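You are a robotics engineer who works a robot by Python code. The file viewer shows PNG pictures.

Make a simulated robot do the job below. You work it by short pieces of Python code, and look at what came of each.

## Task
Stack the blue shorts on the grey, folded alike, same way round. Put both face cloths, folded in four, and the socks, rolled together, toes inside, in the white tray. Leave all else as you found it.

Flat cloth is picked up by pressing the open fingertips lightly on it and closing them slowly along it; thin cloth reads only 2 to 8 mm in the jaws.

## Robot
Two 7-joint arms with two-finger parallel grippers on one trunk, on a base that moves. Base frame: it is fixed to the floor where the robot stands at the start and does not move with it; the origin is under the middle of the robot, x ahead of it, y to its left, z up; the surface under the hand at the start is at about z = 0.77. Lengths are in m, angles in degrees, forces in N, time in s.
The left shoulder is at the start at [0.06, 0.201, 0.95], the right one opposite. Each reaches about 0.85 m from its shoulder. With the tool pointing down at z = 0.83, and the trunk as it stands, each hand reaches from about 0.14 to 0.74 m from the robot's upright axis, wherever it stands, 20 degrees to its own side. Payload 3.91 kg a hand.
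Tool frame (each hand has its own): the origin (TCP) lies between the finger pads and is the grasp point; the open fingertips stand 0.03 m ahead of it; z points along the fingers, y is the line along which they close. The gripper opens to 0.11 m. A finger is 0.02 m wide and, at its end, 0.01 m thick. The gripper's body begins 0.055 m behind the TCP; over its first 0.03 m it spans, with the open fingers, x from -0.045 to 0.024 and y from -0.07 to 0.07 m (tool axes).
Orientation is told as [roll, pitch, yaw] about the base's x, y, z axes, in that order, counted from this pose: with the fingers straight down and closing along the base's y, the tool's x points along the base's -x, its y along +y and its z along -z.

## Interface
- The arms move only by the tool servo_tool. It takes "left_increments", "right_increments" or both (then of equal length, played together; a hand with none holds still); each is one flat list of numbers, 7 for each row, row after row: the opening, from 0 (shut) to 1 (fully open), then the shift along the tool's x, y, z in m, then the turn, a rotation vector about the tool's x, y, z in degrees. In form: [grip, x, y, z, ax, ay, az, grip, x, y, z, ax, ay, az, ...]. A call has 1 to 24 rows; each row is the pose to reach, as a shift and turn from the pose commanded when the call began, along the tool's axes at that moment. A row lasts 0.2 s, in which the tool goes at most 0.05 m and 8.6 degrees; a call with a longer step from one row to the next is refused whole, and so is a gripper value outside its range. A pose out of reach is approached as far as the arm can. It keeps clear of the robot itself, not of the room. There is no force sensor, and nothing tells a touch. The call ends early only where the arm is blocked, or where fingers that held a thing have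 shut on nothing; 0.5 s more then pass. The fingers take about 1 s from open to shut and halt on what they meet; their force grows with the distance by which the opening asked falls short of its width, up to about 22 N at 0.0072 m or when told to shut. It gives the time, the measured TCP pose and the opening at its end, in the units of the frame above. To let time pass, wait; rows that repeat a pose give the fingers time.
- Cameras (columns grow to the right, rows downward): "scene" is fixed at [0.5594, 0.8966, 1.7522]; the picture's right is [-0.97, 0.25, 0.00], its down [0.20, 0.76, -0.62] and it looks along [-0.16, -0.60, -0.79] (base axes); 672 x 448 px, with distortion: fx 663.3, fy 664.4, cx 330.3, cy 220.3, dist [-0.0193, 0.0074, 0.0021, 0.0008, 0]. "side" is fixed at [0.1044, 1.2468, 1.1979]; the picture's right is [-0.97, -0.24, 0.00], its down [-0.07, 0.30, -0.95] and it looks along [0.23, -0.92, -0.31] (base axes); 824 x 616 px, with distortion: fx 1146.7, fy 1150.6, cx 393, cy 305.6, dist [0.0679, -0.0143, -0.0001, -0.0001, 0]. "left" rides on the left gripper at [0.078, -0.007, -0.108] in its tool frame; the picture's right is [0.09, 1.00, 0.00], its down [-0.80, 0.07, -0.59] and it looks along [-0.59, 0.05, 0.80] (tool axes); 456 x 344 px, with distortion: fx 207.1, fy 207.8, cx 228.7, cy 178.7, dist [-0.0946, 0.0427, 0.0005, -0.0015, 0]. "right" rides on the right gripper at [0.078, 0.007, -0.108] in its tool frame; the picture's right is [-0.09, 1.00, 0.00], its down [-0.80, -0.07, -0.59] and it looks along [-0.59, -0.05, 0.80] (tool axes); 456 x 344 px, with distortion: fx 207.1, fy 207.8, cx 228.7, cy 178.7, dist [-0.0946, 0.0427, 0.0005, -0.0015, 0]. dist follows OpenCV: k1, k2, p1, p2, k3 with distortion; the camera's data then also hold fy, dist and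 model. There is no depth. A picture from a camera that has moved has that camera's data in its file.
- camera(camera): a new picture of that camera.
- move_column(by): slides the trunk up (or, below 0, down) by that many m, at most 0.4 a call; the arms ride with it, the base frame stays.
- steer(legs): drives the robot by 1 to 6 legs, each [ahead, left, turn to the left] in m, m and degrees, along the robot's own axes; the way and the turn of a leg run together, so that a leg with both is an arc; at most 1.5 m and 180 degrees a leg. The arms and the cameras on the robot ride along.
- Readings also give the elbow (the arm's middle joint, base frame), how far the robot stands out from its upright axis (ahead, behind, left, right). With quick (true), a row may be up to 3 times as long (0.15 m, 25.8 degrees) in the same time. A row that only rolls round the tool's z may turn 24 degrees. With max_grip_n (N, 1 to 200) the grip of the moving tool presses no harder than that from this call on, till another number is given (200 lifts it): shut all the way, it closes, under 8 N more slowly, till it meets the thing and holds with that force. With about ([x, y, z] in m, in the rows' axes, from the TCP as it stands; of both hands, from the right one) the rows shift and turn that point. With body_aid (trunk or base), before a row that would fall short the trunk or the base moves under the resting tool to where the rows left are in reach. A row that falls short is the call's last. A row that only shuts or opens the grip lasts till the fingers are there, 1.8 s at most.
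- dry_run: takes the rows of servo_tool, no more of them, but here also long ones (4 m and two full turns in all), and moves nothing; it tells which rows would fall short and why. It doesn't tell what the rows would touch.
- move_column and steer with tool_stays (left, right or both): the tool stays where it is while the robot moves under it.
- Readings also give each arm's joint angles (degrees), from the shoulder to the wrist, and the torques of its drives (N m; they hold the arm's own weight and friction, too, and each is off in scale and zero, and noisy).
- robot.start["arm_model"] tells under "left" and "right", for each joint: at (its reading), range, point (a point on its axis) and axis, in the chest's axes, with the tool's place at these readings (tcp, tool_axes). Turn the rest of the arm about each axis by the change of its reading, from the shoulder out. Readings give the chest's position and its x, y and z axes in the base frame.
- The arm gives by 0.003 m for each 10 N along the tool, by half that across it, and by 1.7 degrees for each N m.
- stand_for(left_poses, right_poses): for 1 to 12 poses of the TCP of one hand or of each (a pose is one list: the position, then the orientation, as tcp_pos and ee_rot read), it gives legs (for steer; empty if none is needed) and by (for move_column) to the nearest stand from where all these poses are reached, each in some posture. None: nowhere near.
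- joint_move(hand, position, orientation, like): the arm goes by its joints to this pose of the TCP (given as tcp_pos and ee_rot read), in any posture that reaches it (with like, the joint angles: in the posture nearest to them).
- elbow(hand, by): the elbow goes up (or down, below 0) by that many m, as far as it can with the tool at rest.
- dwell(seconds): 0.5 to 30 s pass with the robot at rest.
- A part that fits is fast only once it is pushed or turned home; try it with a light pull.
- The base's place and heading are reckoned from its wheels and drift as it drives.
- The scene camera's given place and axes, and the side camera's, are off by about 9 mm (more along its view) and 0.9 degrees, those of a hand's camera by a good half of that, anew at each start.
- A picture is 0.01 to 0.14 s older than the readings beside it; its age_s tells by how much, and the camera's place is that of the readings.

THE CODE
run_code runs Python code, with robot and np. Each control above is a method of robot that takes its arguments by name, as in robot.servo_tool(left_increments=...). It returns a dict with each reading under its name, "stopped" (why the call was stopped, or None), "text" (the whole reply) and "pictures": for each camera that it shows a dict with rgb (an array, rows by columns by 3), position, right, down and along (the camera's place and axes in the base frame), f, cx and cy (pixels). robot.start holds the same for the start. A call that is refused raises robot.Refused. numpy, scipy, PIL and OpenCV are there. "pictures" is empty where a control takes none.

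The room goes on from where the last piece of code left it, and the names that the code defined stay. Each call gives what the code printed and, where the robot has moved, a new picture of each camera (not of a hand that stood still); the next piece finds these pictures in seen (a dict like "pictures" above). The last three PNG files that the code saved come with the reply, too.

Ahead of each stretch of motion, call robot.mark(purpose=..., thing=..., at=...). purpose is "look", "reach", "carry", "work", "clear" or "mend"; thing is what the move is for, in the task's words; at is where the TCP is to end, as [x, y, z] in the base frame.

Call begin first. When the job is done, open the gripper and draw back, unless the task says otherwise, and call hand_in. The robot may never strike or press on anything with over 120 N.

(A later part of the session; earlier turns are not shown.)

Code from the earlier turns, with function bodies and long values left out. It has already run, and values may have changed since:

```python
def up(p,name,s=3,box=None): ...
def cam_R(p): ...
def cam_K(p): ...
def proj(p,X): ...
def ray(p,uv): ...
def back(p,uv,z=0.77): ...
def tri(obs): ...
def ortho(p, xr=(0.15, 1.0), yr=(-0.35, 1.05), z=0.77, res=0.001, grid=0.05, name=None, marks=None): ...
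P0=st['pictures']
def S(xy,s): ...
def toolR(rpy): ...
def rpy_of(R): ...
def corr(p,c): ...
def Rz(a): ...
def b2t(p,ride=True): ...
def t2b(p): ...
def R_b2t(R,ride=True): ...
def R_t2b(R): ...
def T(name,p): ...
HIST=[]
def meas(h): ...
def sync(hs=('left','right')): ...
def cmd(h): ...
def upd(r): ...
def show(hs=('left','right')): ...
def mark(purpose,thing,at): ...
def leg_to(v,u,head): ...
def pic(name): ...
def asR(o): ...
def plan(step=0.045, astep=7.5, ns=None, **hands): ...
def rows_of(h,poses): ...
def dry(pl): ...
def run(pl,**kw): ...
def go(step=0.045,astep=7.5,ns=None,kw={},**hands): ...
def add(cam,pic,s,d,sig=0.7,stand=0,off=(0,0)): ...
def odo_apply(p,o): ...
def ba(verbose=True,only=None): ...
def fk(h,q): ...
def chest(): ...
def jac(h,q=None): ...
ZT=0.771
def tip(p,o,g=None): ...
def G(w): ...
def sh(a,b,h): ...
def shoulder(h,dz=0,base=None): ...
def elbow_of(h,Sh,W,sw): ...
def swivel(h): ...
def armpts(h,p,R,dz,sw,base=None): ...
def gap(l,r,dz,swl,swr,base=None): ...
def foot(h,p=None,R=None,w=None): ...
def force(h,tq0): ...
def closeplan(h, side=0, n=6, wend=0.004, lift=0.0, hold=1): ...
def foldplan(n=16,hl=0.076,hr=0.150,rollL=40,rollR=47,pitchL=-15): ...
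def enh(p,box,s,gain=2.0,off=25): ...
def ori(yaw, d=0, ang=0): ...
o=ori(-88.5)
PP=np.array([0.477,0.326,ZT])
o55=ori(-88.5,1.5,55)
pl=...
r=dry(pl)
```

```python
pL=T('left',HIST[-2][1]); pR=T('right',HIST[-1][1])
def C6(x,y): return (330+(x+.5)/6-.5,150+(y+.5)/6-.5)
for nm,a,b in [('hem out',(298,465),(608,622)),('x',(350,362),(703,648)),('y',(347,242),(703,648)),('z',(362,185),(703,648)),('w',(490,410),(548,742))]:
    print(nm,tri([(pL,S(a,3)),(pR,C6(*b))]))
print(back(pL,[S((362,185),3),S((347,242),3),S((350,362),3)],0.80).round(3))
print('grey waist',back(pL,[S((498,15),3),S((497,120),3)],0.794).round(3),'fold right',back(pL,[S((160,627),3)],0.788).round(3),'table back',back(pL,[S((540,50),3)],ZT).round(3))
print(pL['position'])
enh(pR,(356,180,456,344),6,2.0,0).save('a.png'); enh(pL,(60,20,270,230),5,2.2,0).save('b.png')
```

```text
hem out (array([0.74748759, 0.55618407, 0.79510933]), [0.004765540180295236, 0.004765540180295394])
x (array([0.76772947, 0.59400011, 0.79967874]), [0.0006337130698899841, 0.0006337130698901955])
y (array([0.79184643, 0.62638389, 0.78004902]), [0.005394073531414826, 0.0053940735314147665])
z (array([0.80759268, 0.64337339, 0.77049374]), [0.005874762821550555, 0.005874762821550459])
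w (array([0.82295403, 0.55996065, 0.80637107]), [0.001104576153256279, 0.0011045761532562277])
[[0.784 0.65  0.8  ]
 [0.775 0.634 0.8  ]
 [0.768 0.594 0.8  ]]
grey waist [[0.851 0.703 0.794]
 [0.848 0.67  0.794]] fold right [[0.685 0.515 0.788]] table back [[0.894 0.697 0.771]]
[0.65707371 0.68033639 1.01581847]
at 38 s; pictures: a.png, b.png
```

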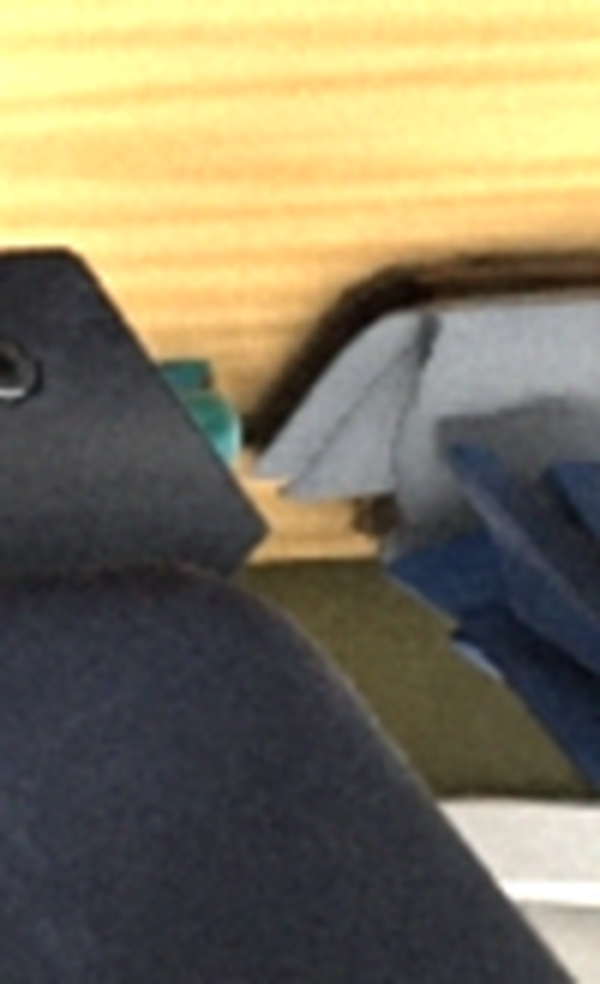

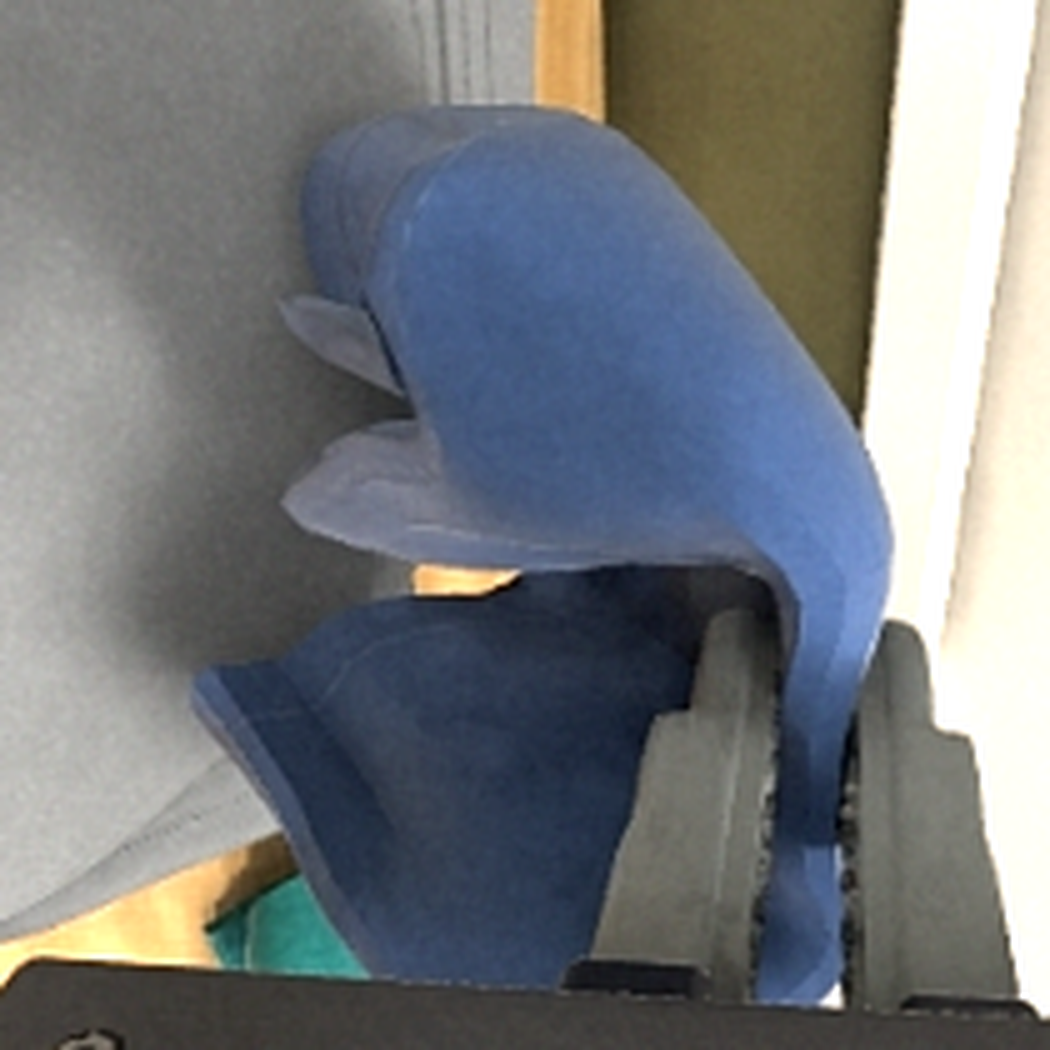

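```python
pl=plan(step=0.02,astep=6,left=[tip([0.80,0.607,0.952],o55),tip([0.825,0.608,0.95],o55),tip([0.822,0.608,0.933],o55),tip([0.795,0.607,0.912],o55),tip([0.772,0.607,0.888],o55)]); r=dry(pl)
if 'every row' in r['text']:
    run(pl); show(['left'])
    pL=pic('left'); pR=pic('right'); enh(pR,(356,180,456,344),6,2.0,0).save('a.png'); enh(pL,(0,0,280,230),4,2.0,0).save('b.png')
```

```text
DRY n=9: every row is in reach
left p [0.7478 0.6066 0.9063] rpy [ 55.1  -0.1 -88.7] w 0.009 err mm [0.3 0.3 1.1] q [2.5, 55.0, 2.8, 74.0, -117.4, 14.3, 9.7] tq [-6.33, -17.86, 3.2, -6.06, -0.19, 0.31, 0.25] elb [0.335 0.675 1.208]
t 41.7 stopped None base [-0.     0.392] 0.1 chest z 1.0298 out [0.78, 0.29, 0.35, 0.42]
at 42 s; pictures: scene, left, side, a.png, b.png
```

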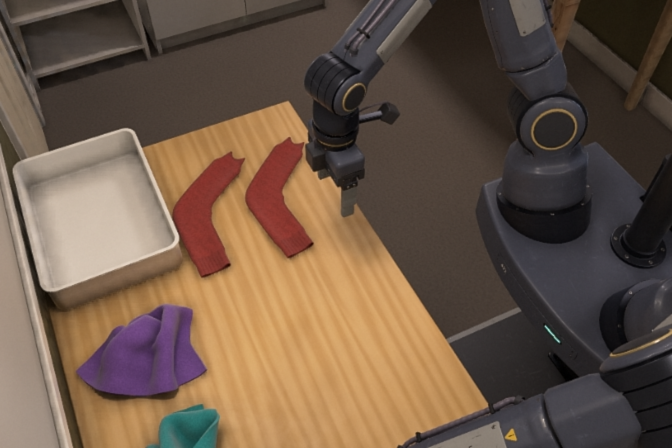

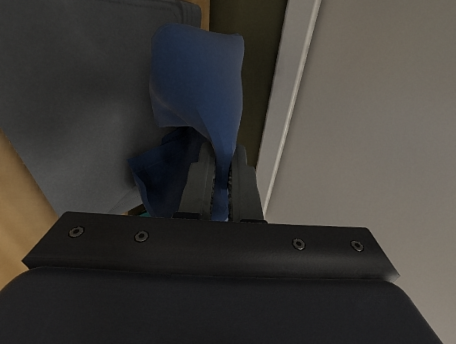

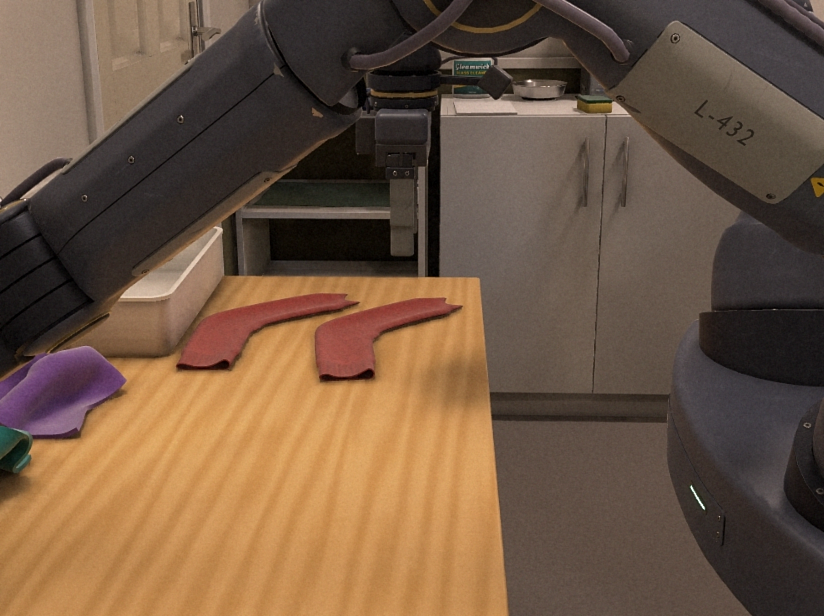

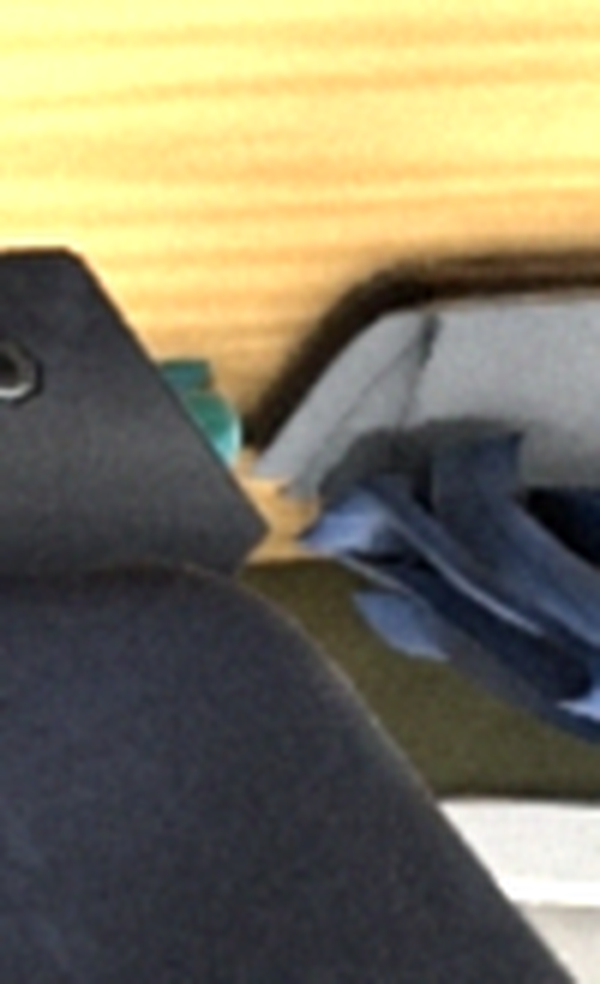

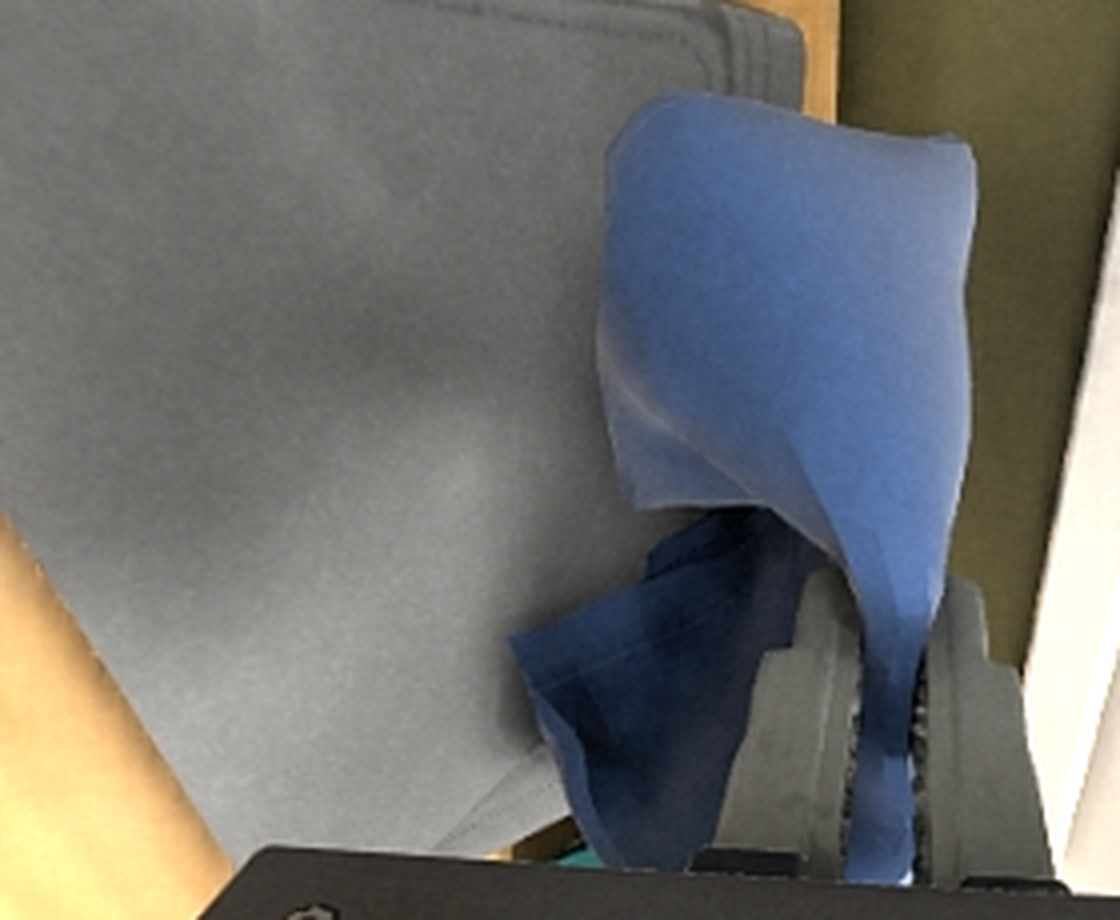

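```python
print('corner',tri([(pL,S((510,637),4)),(pR,(356+522/6,180+435/6))]))
pl=plan(step=[0.03,0.035,0.04],astep=6,left=[tip([0.785,0.607,0.96],o55),tip([0.73,0.57,0.985],ori(-88.5,1.5,36)),tip([0.585,0.39,0.945],o)]); r=dry(pl)
if 'every row' in r['text']:
    mark('mend','blue shorts',[0.585,0.39,0.975]); run(pl); show(['left'])
    up(pic('side'),'a.png',3,(0,200,400,600)); up(pic('right'),'b.png',3); up(pic('left'),'c.png',2)
```

```text
corner (array([0.7471379 , 0.57641966, 0.79898656]), [0.0001271070390251304, 0.00012710703902531748])
DRY n=13: every row is in reach
left p [0.5845 0.39   0.9756] rpy [  0.1   0.  -88.6] w 0.0092 err mm [-0.5 -0.   0.6] q [-15.2, 59.4, 23.7, 52.8, -38.0, 83.2, -50.1] tq [-6.05, -18.21, 3.98, -5.9, 0.08, 0.09, 0.19] elb [0.339 0.583 1.218]
t 44.9 stopped None base [-0.     0.392] 0.1 chest z 1.0298 out [0.64, 0.29, 0.29, 0.42]
at 46 s; pictures: scene, left, side, a.png, b.png, c.png
```

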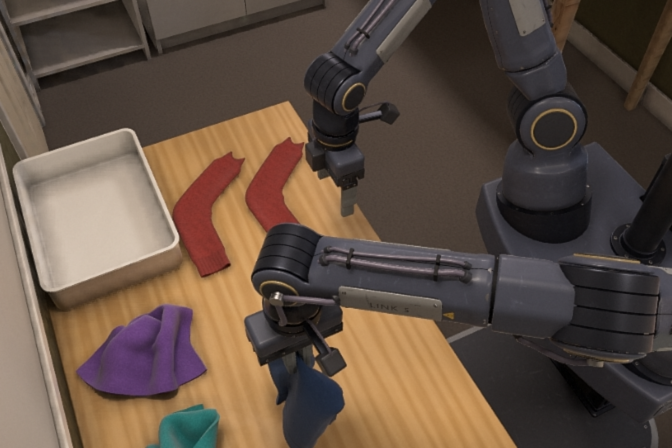

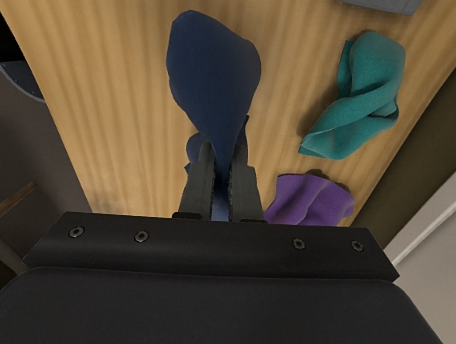

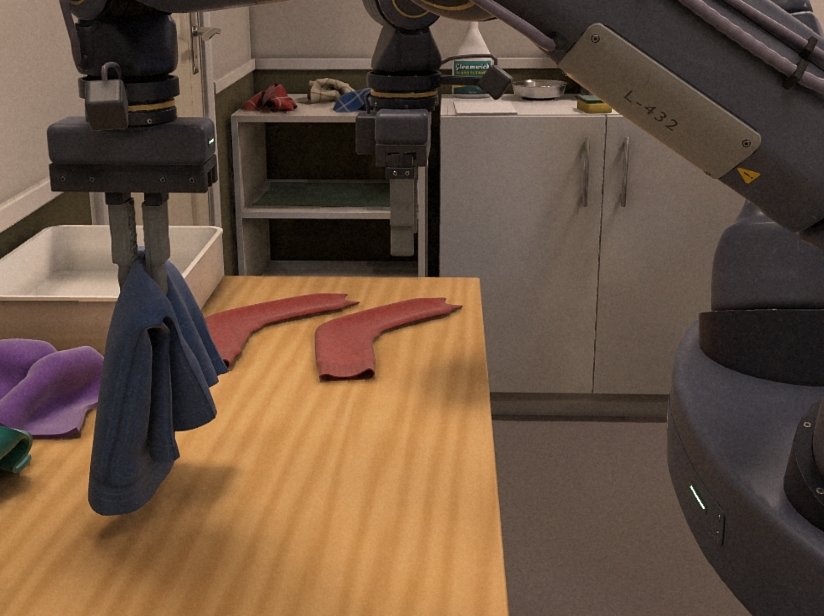

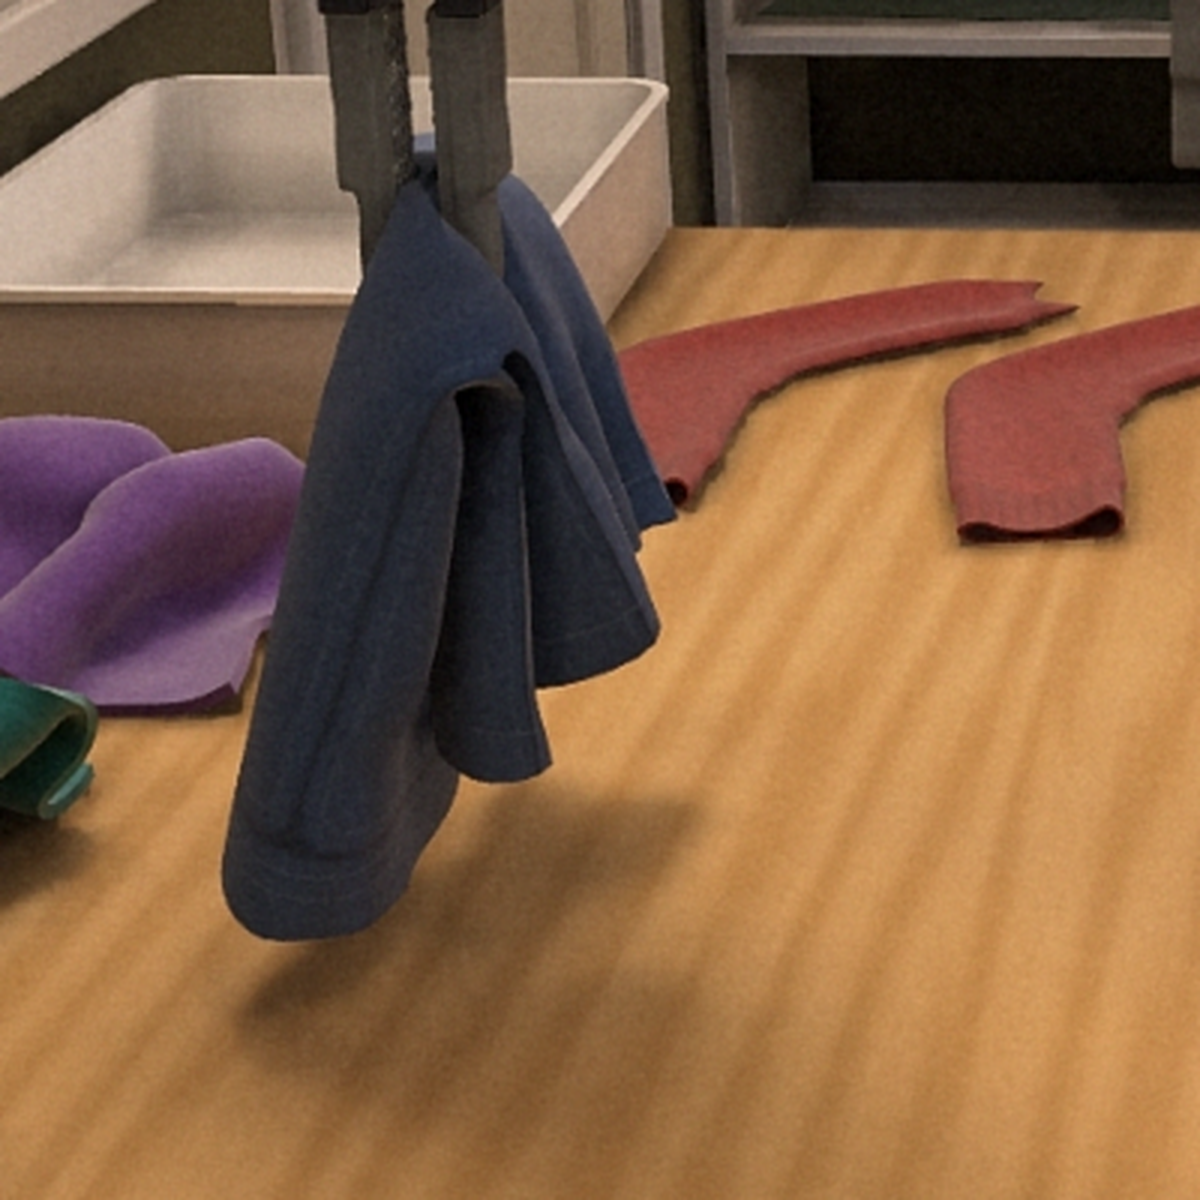

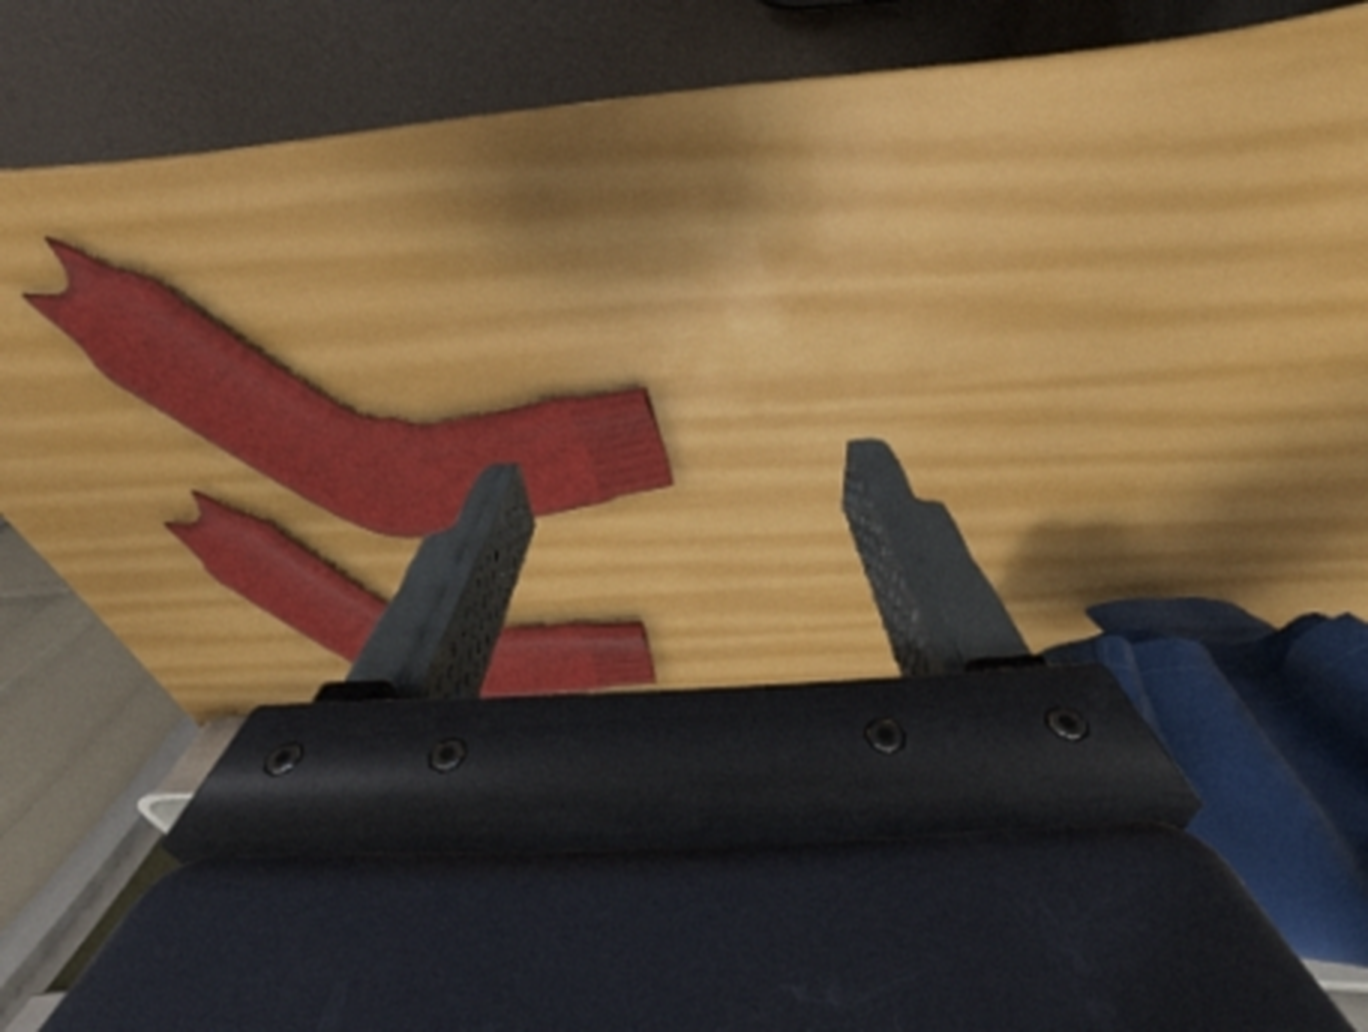

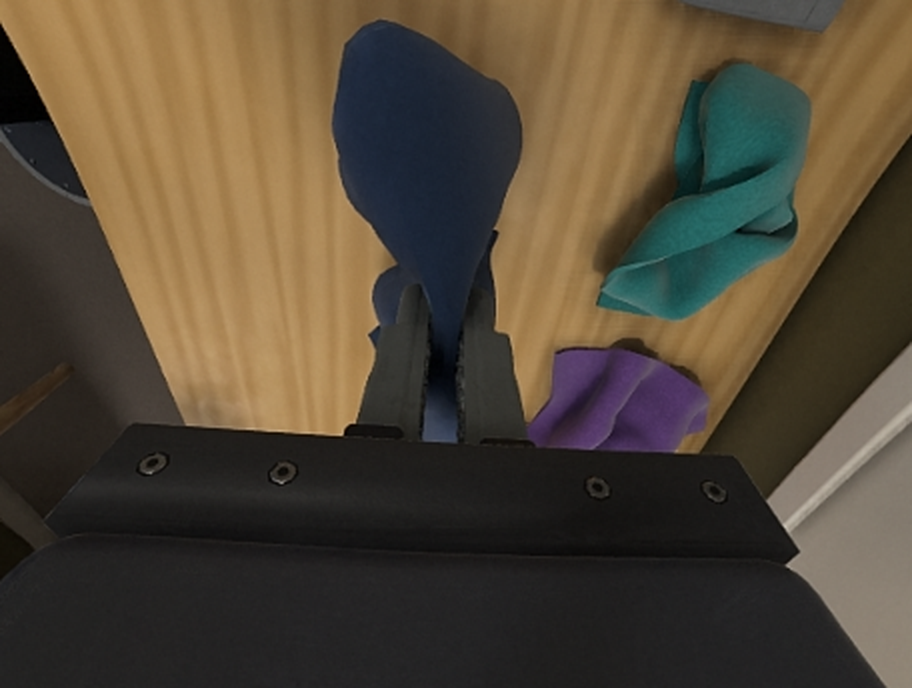

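```python
def O(t): return ori(-88.5,1.5,t)
pl=plan(step=0.02,astep=6,left=[tip([0.58,0.39,ZT+0.153],O(3)),tip([0.545,0.39,ZT+0.137],O(15)),tip([0.52,0.39,ZT+0.118],O(28))]); r=dry(pl)
if 'every row' in r['text']:
    run(pl); show(['left'])
    up(pic('side'),'a.png',3,(0,200,400,600)); up(pic('right'),'b.png',4,(256,100,456,300)); up(pic('left'),'c.png',2)
```

```text
DRY n=8: every row is in reach
left p [0.5054 0.3895 0.9157] rpy [ 28.3   0.2 -88.6] w 0.0091 err mm [-0.5 -0.1  0.2] q [-24.6, 43.6, 10.2, 101.6, -68.6, 41.4, -6.3] tq [-4.32, -13.27, 3.24, -5.87, -0.3, 0.1, 0.21] elb [0.27  0.589 1.293]
t 51.2 stopped None base [-0.     0.392] 0.1 chest z 1.0295 out [0.54, 0.29, 0.29, 0.43]
at 52 s; pictures: scene, left, side, a.png, b.png, c.png
```

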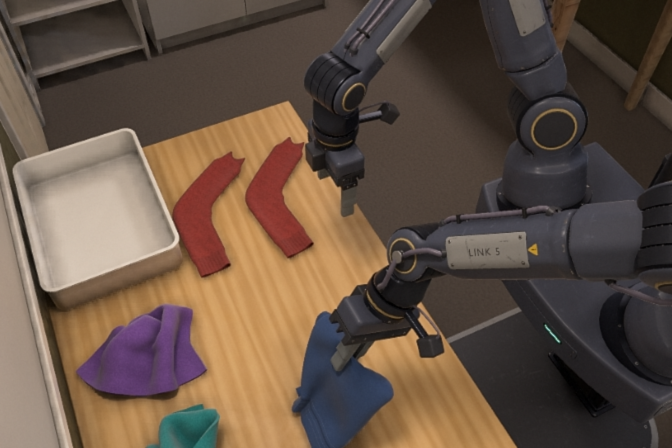

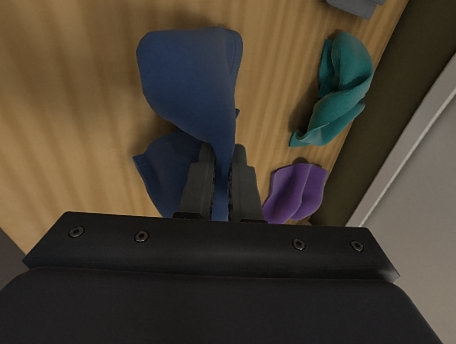

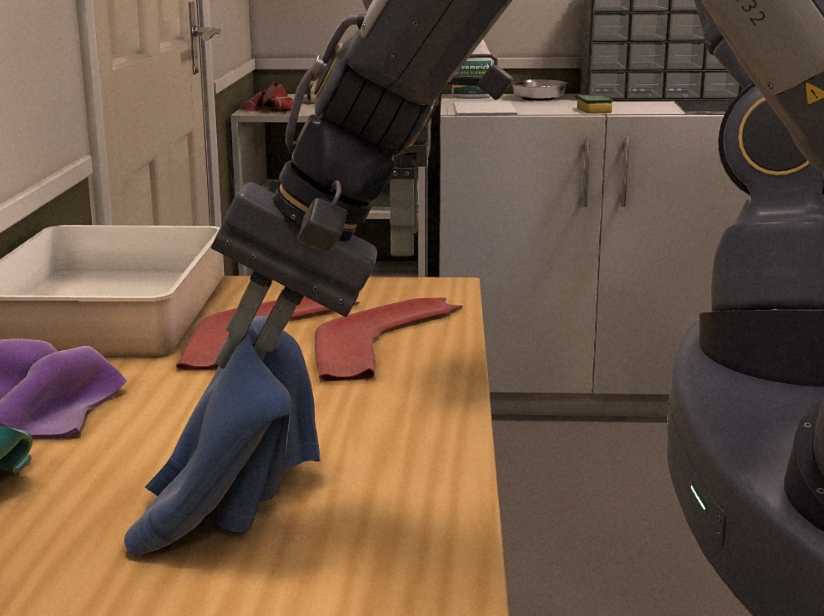

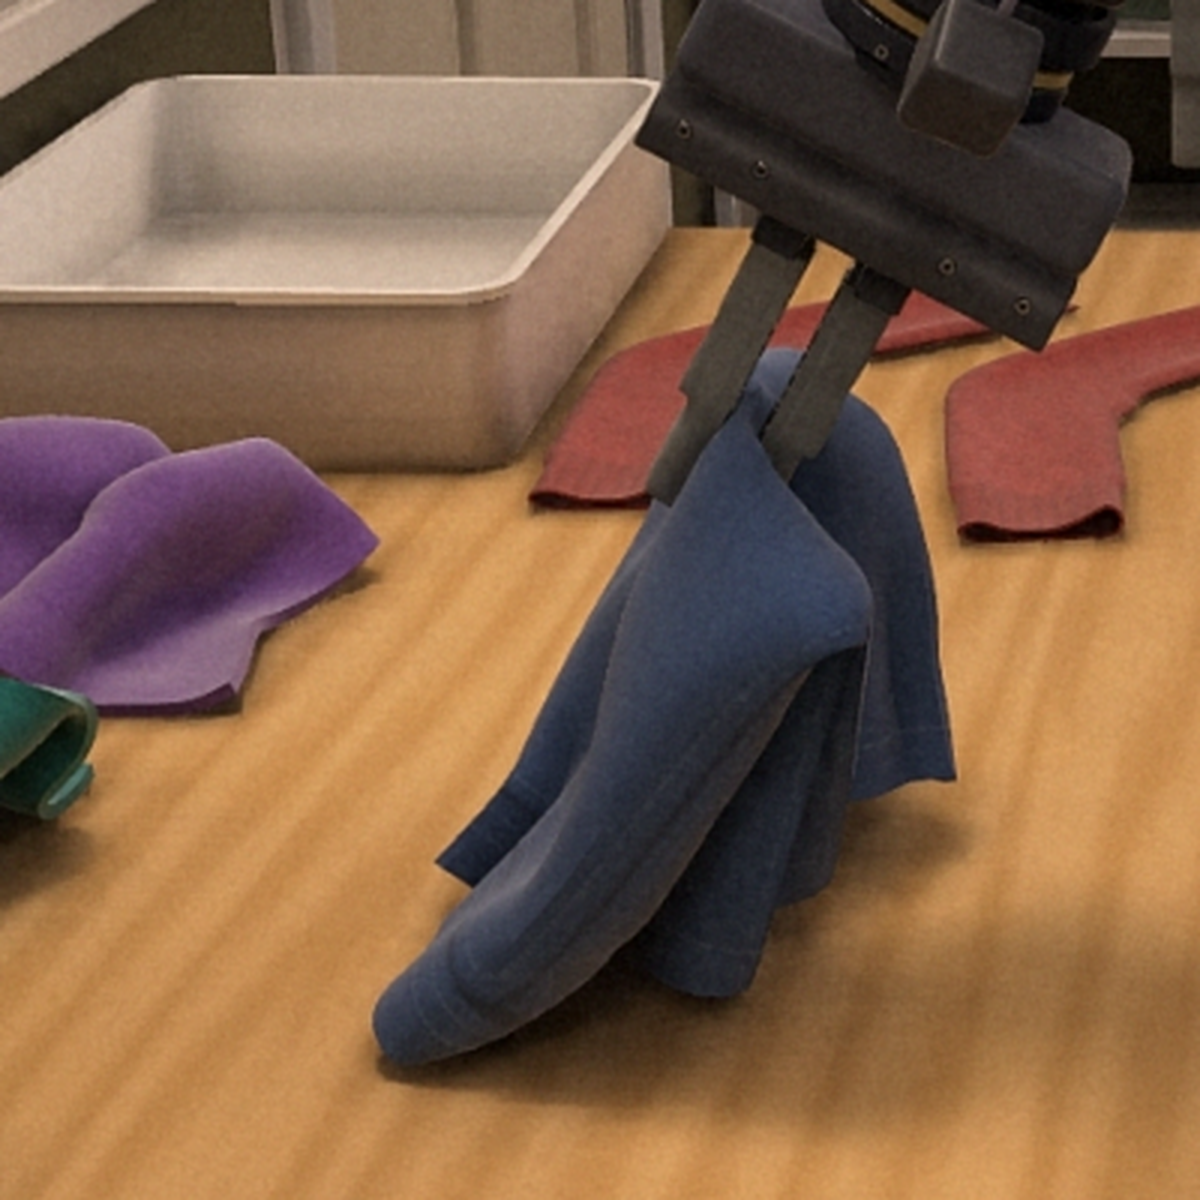

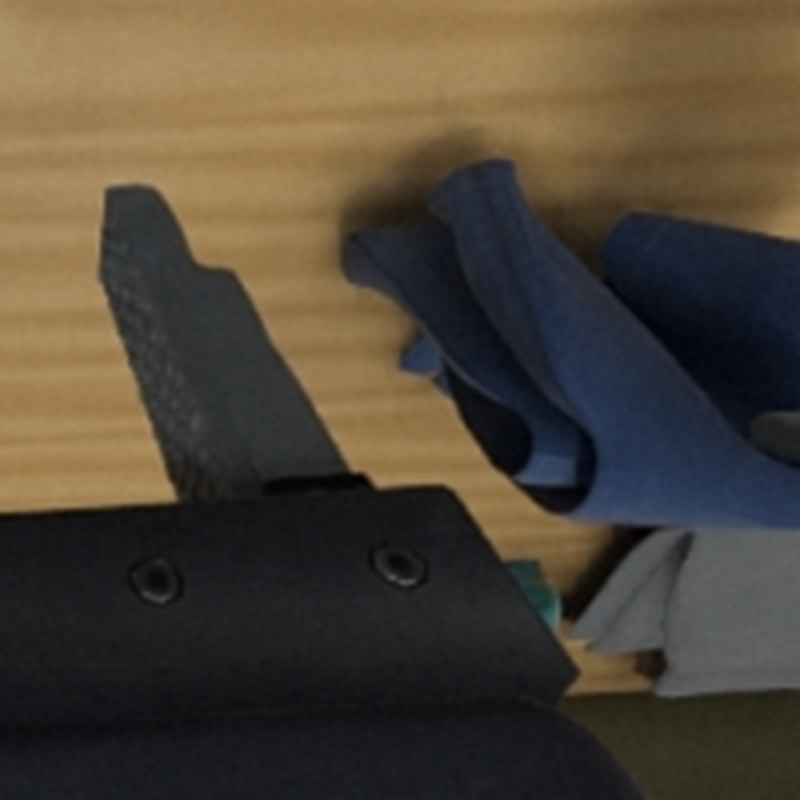

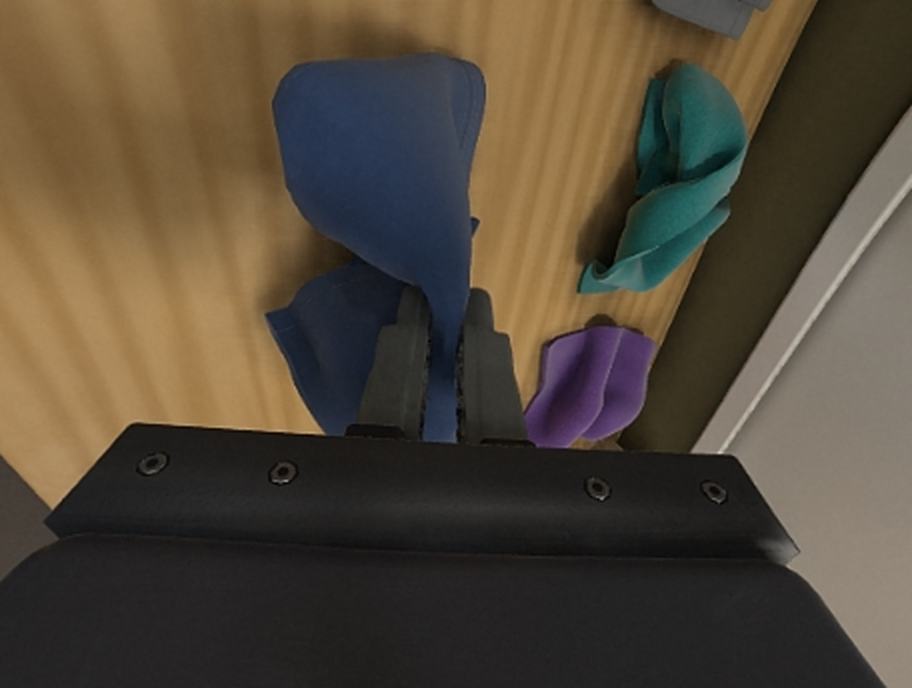

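```python
pl=plan(step=0.015,astep=6,left=[tip([0.508,0.39,ZT+0.100],O(32)),tip([0.48,0.39,ZT+0.086],O(35)),tip([0.452,0.39,ZT+0.072],O(38))]); r=dry(pl)
if 'every row' in r['text']:
    run(pl); show(['left'])
    up(pic('side'),'a.png',4,(100,330,450,600)); up(pic('right'),'b.png',4,(256,60,456,260)); up(pic('left'),'c.png',2)
```

```text
DRY n=8: every row is in reach
left p [0.433  0.3904 0.8663] rpy [ 38.2  -0.1 -88.7] w 0.009 err mm [-0.5  0.9 -0.3] q [-36.7, 46.7, 1.8, 120.8, -103.8, 39.5, 41.4] tq [-3.31, -11.19, 1.8, -3.63, -0.34, 0.65, 0.28] elb [0.255 0.538 1.298]
t 54.5 stopped None base [-0.     0.392] 0.1 chest z 1.0295 out [0.46, 0.29, 0.3, 0.43]
at 55 s; pictures: scene, left, side, a.png, b.png, c.png
```

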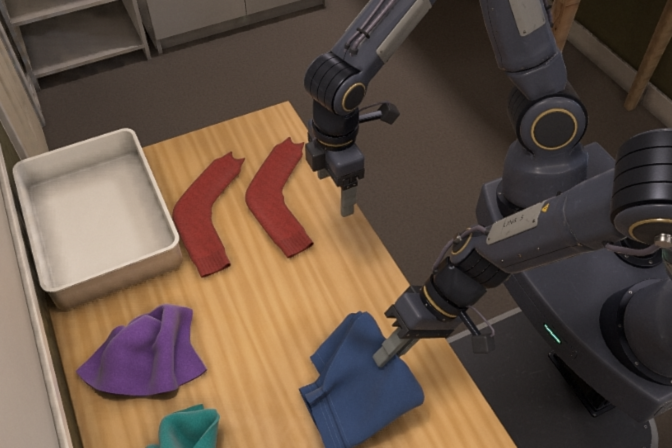

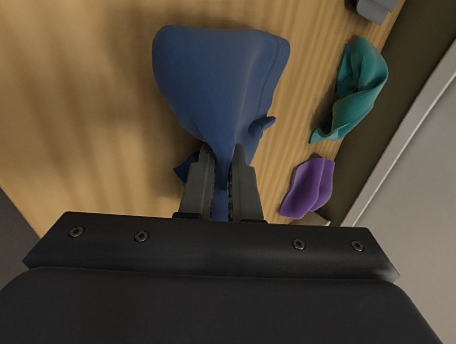

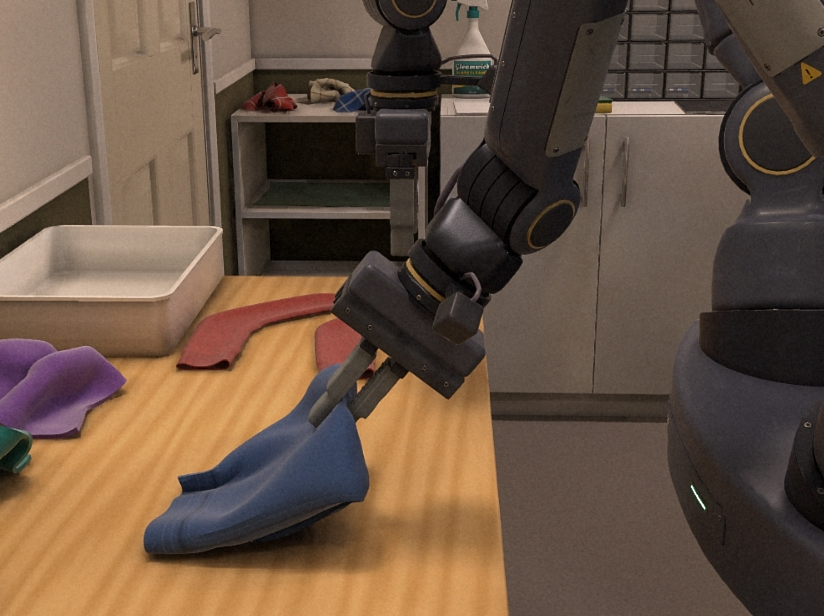

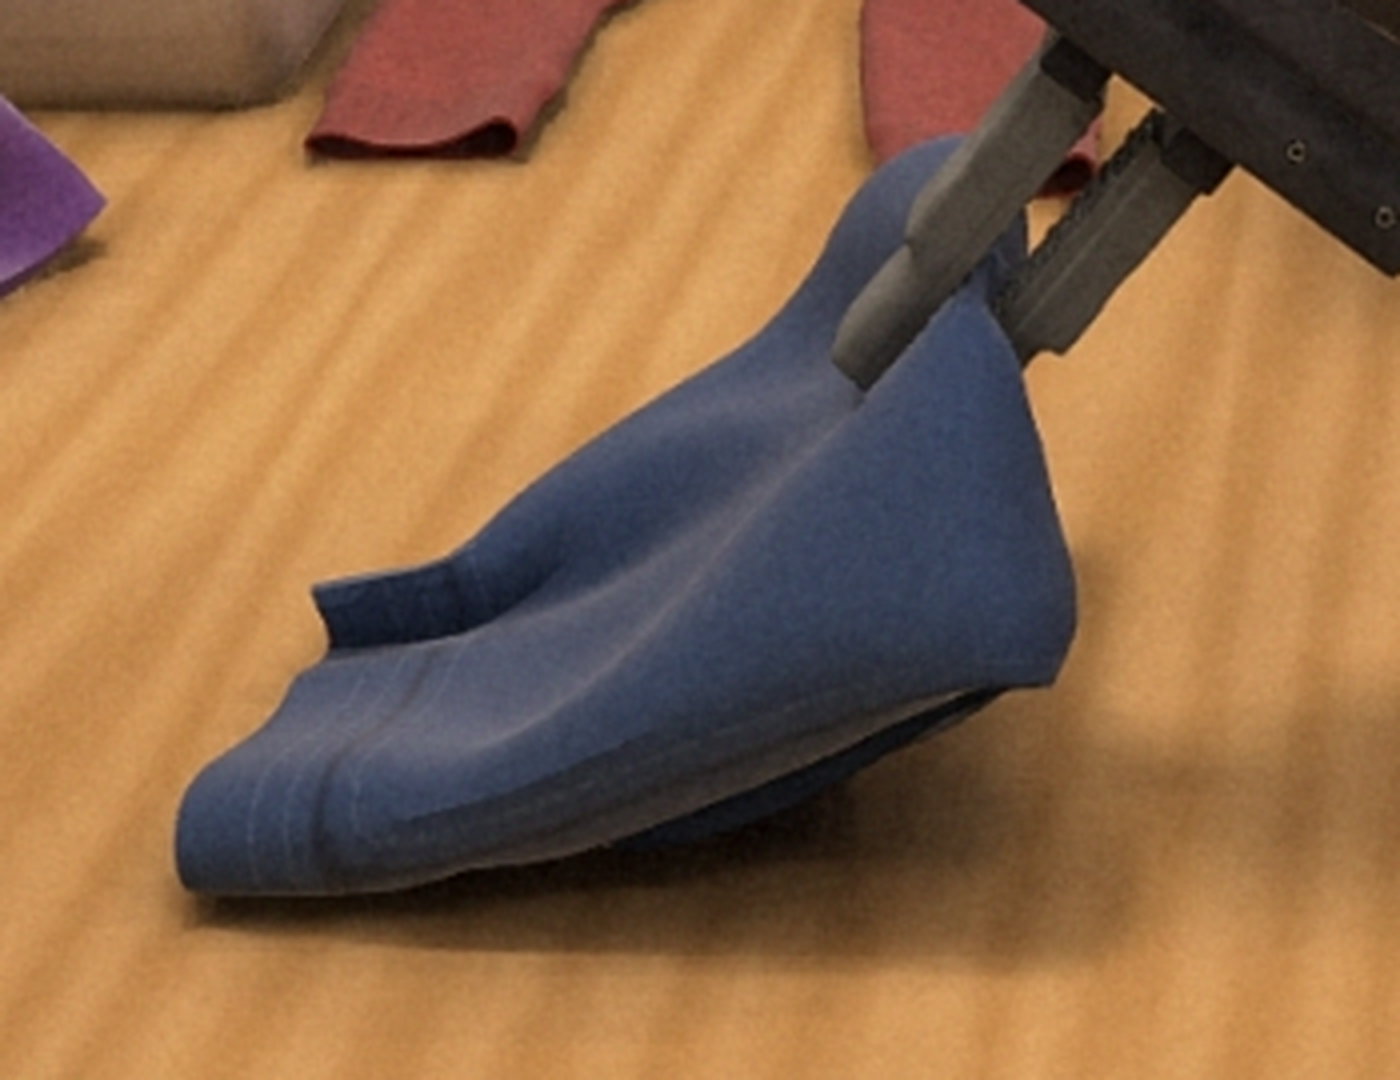

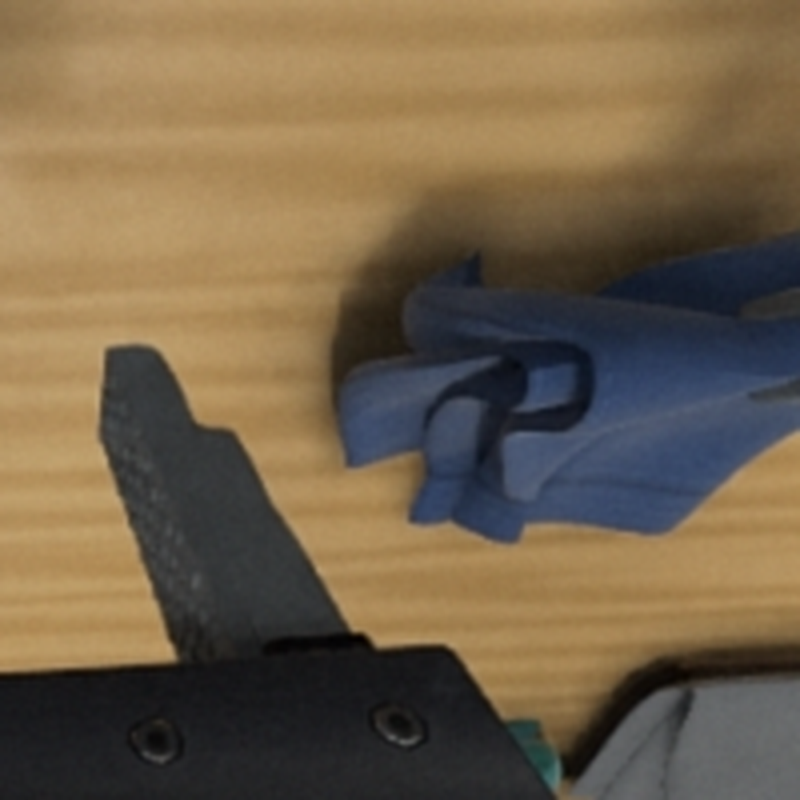

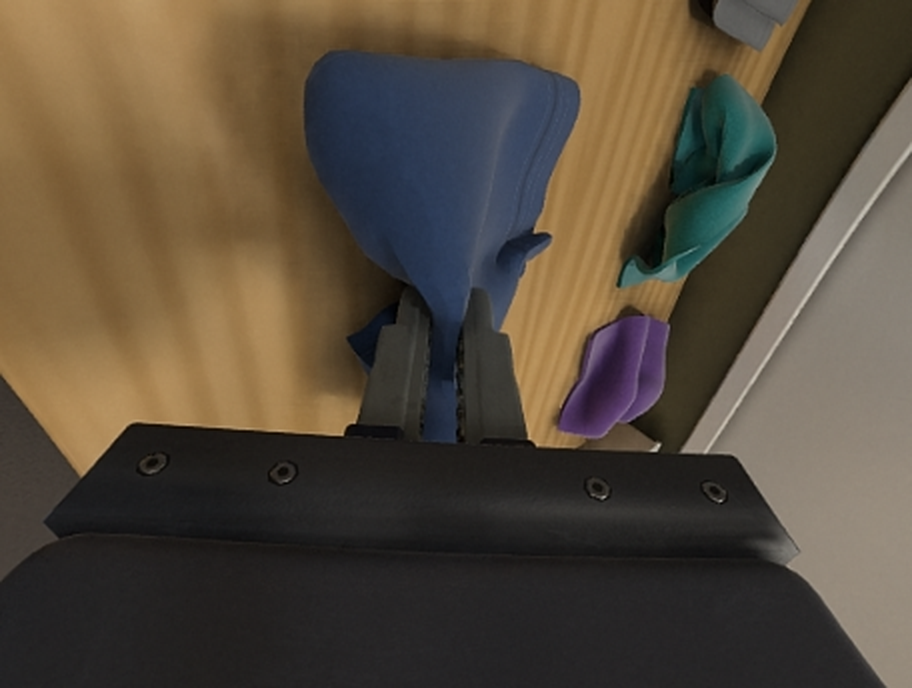

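```python
pS=pic('scene'); pD=pic('side'); pR=pic('right'); pL=pic('left')
enh(pS,(280,270,460,448),7,1.8,0).save('a.png'); enh(pR,(320,100,456,220),9,1.8,0).save('b.png')
print('corner',tri([(pL,S((347,338),2)),(pR,(256+475/4,60+250/4))]))
p0=T('side',P0['side'])
for z in (0.72,0.75,0.78): print('chest front',back(p0,[(608,385)],z).round(3))
d=ray(pD,[(667,460)])[0]; 
for u in (0.39,0.45,0.5): t=(u-pD['position'][1])/d[1]; print('now',(pD['position']+t*d).round(3))
d=ray(pD,[(730,590)])[0]; t=(0.6-pD['position'][1])/d[1]; print('chest low corner',(pD['position']+t*d).round(3))
```

```text
corner (array([0.44410616, 0.33801969, 0.76959899]), [0.0006587372634031067, 0.0006587372634031264])
chest front [[ 0.178 -0.028  0.72 ]]
chest front [[0.188 0.049 0.75 ]]
chest front [[0.199 0.127 0.78 ]]
now [0.188 0.39  0.822]
now [0.2  0.45 0.85]
now [0.21  0.5   0.873]
chest low corner [0.189 0.6   0.838]
at 55 s; pictures: a.png, b.png
```

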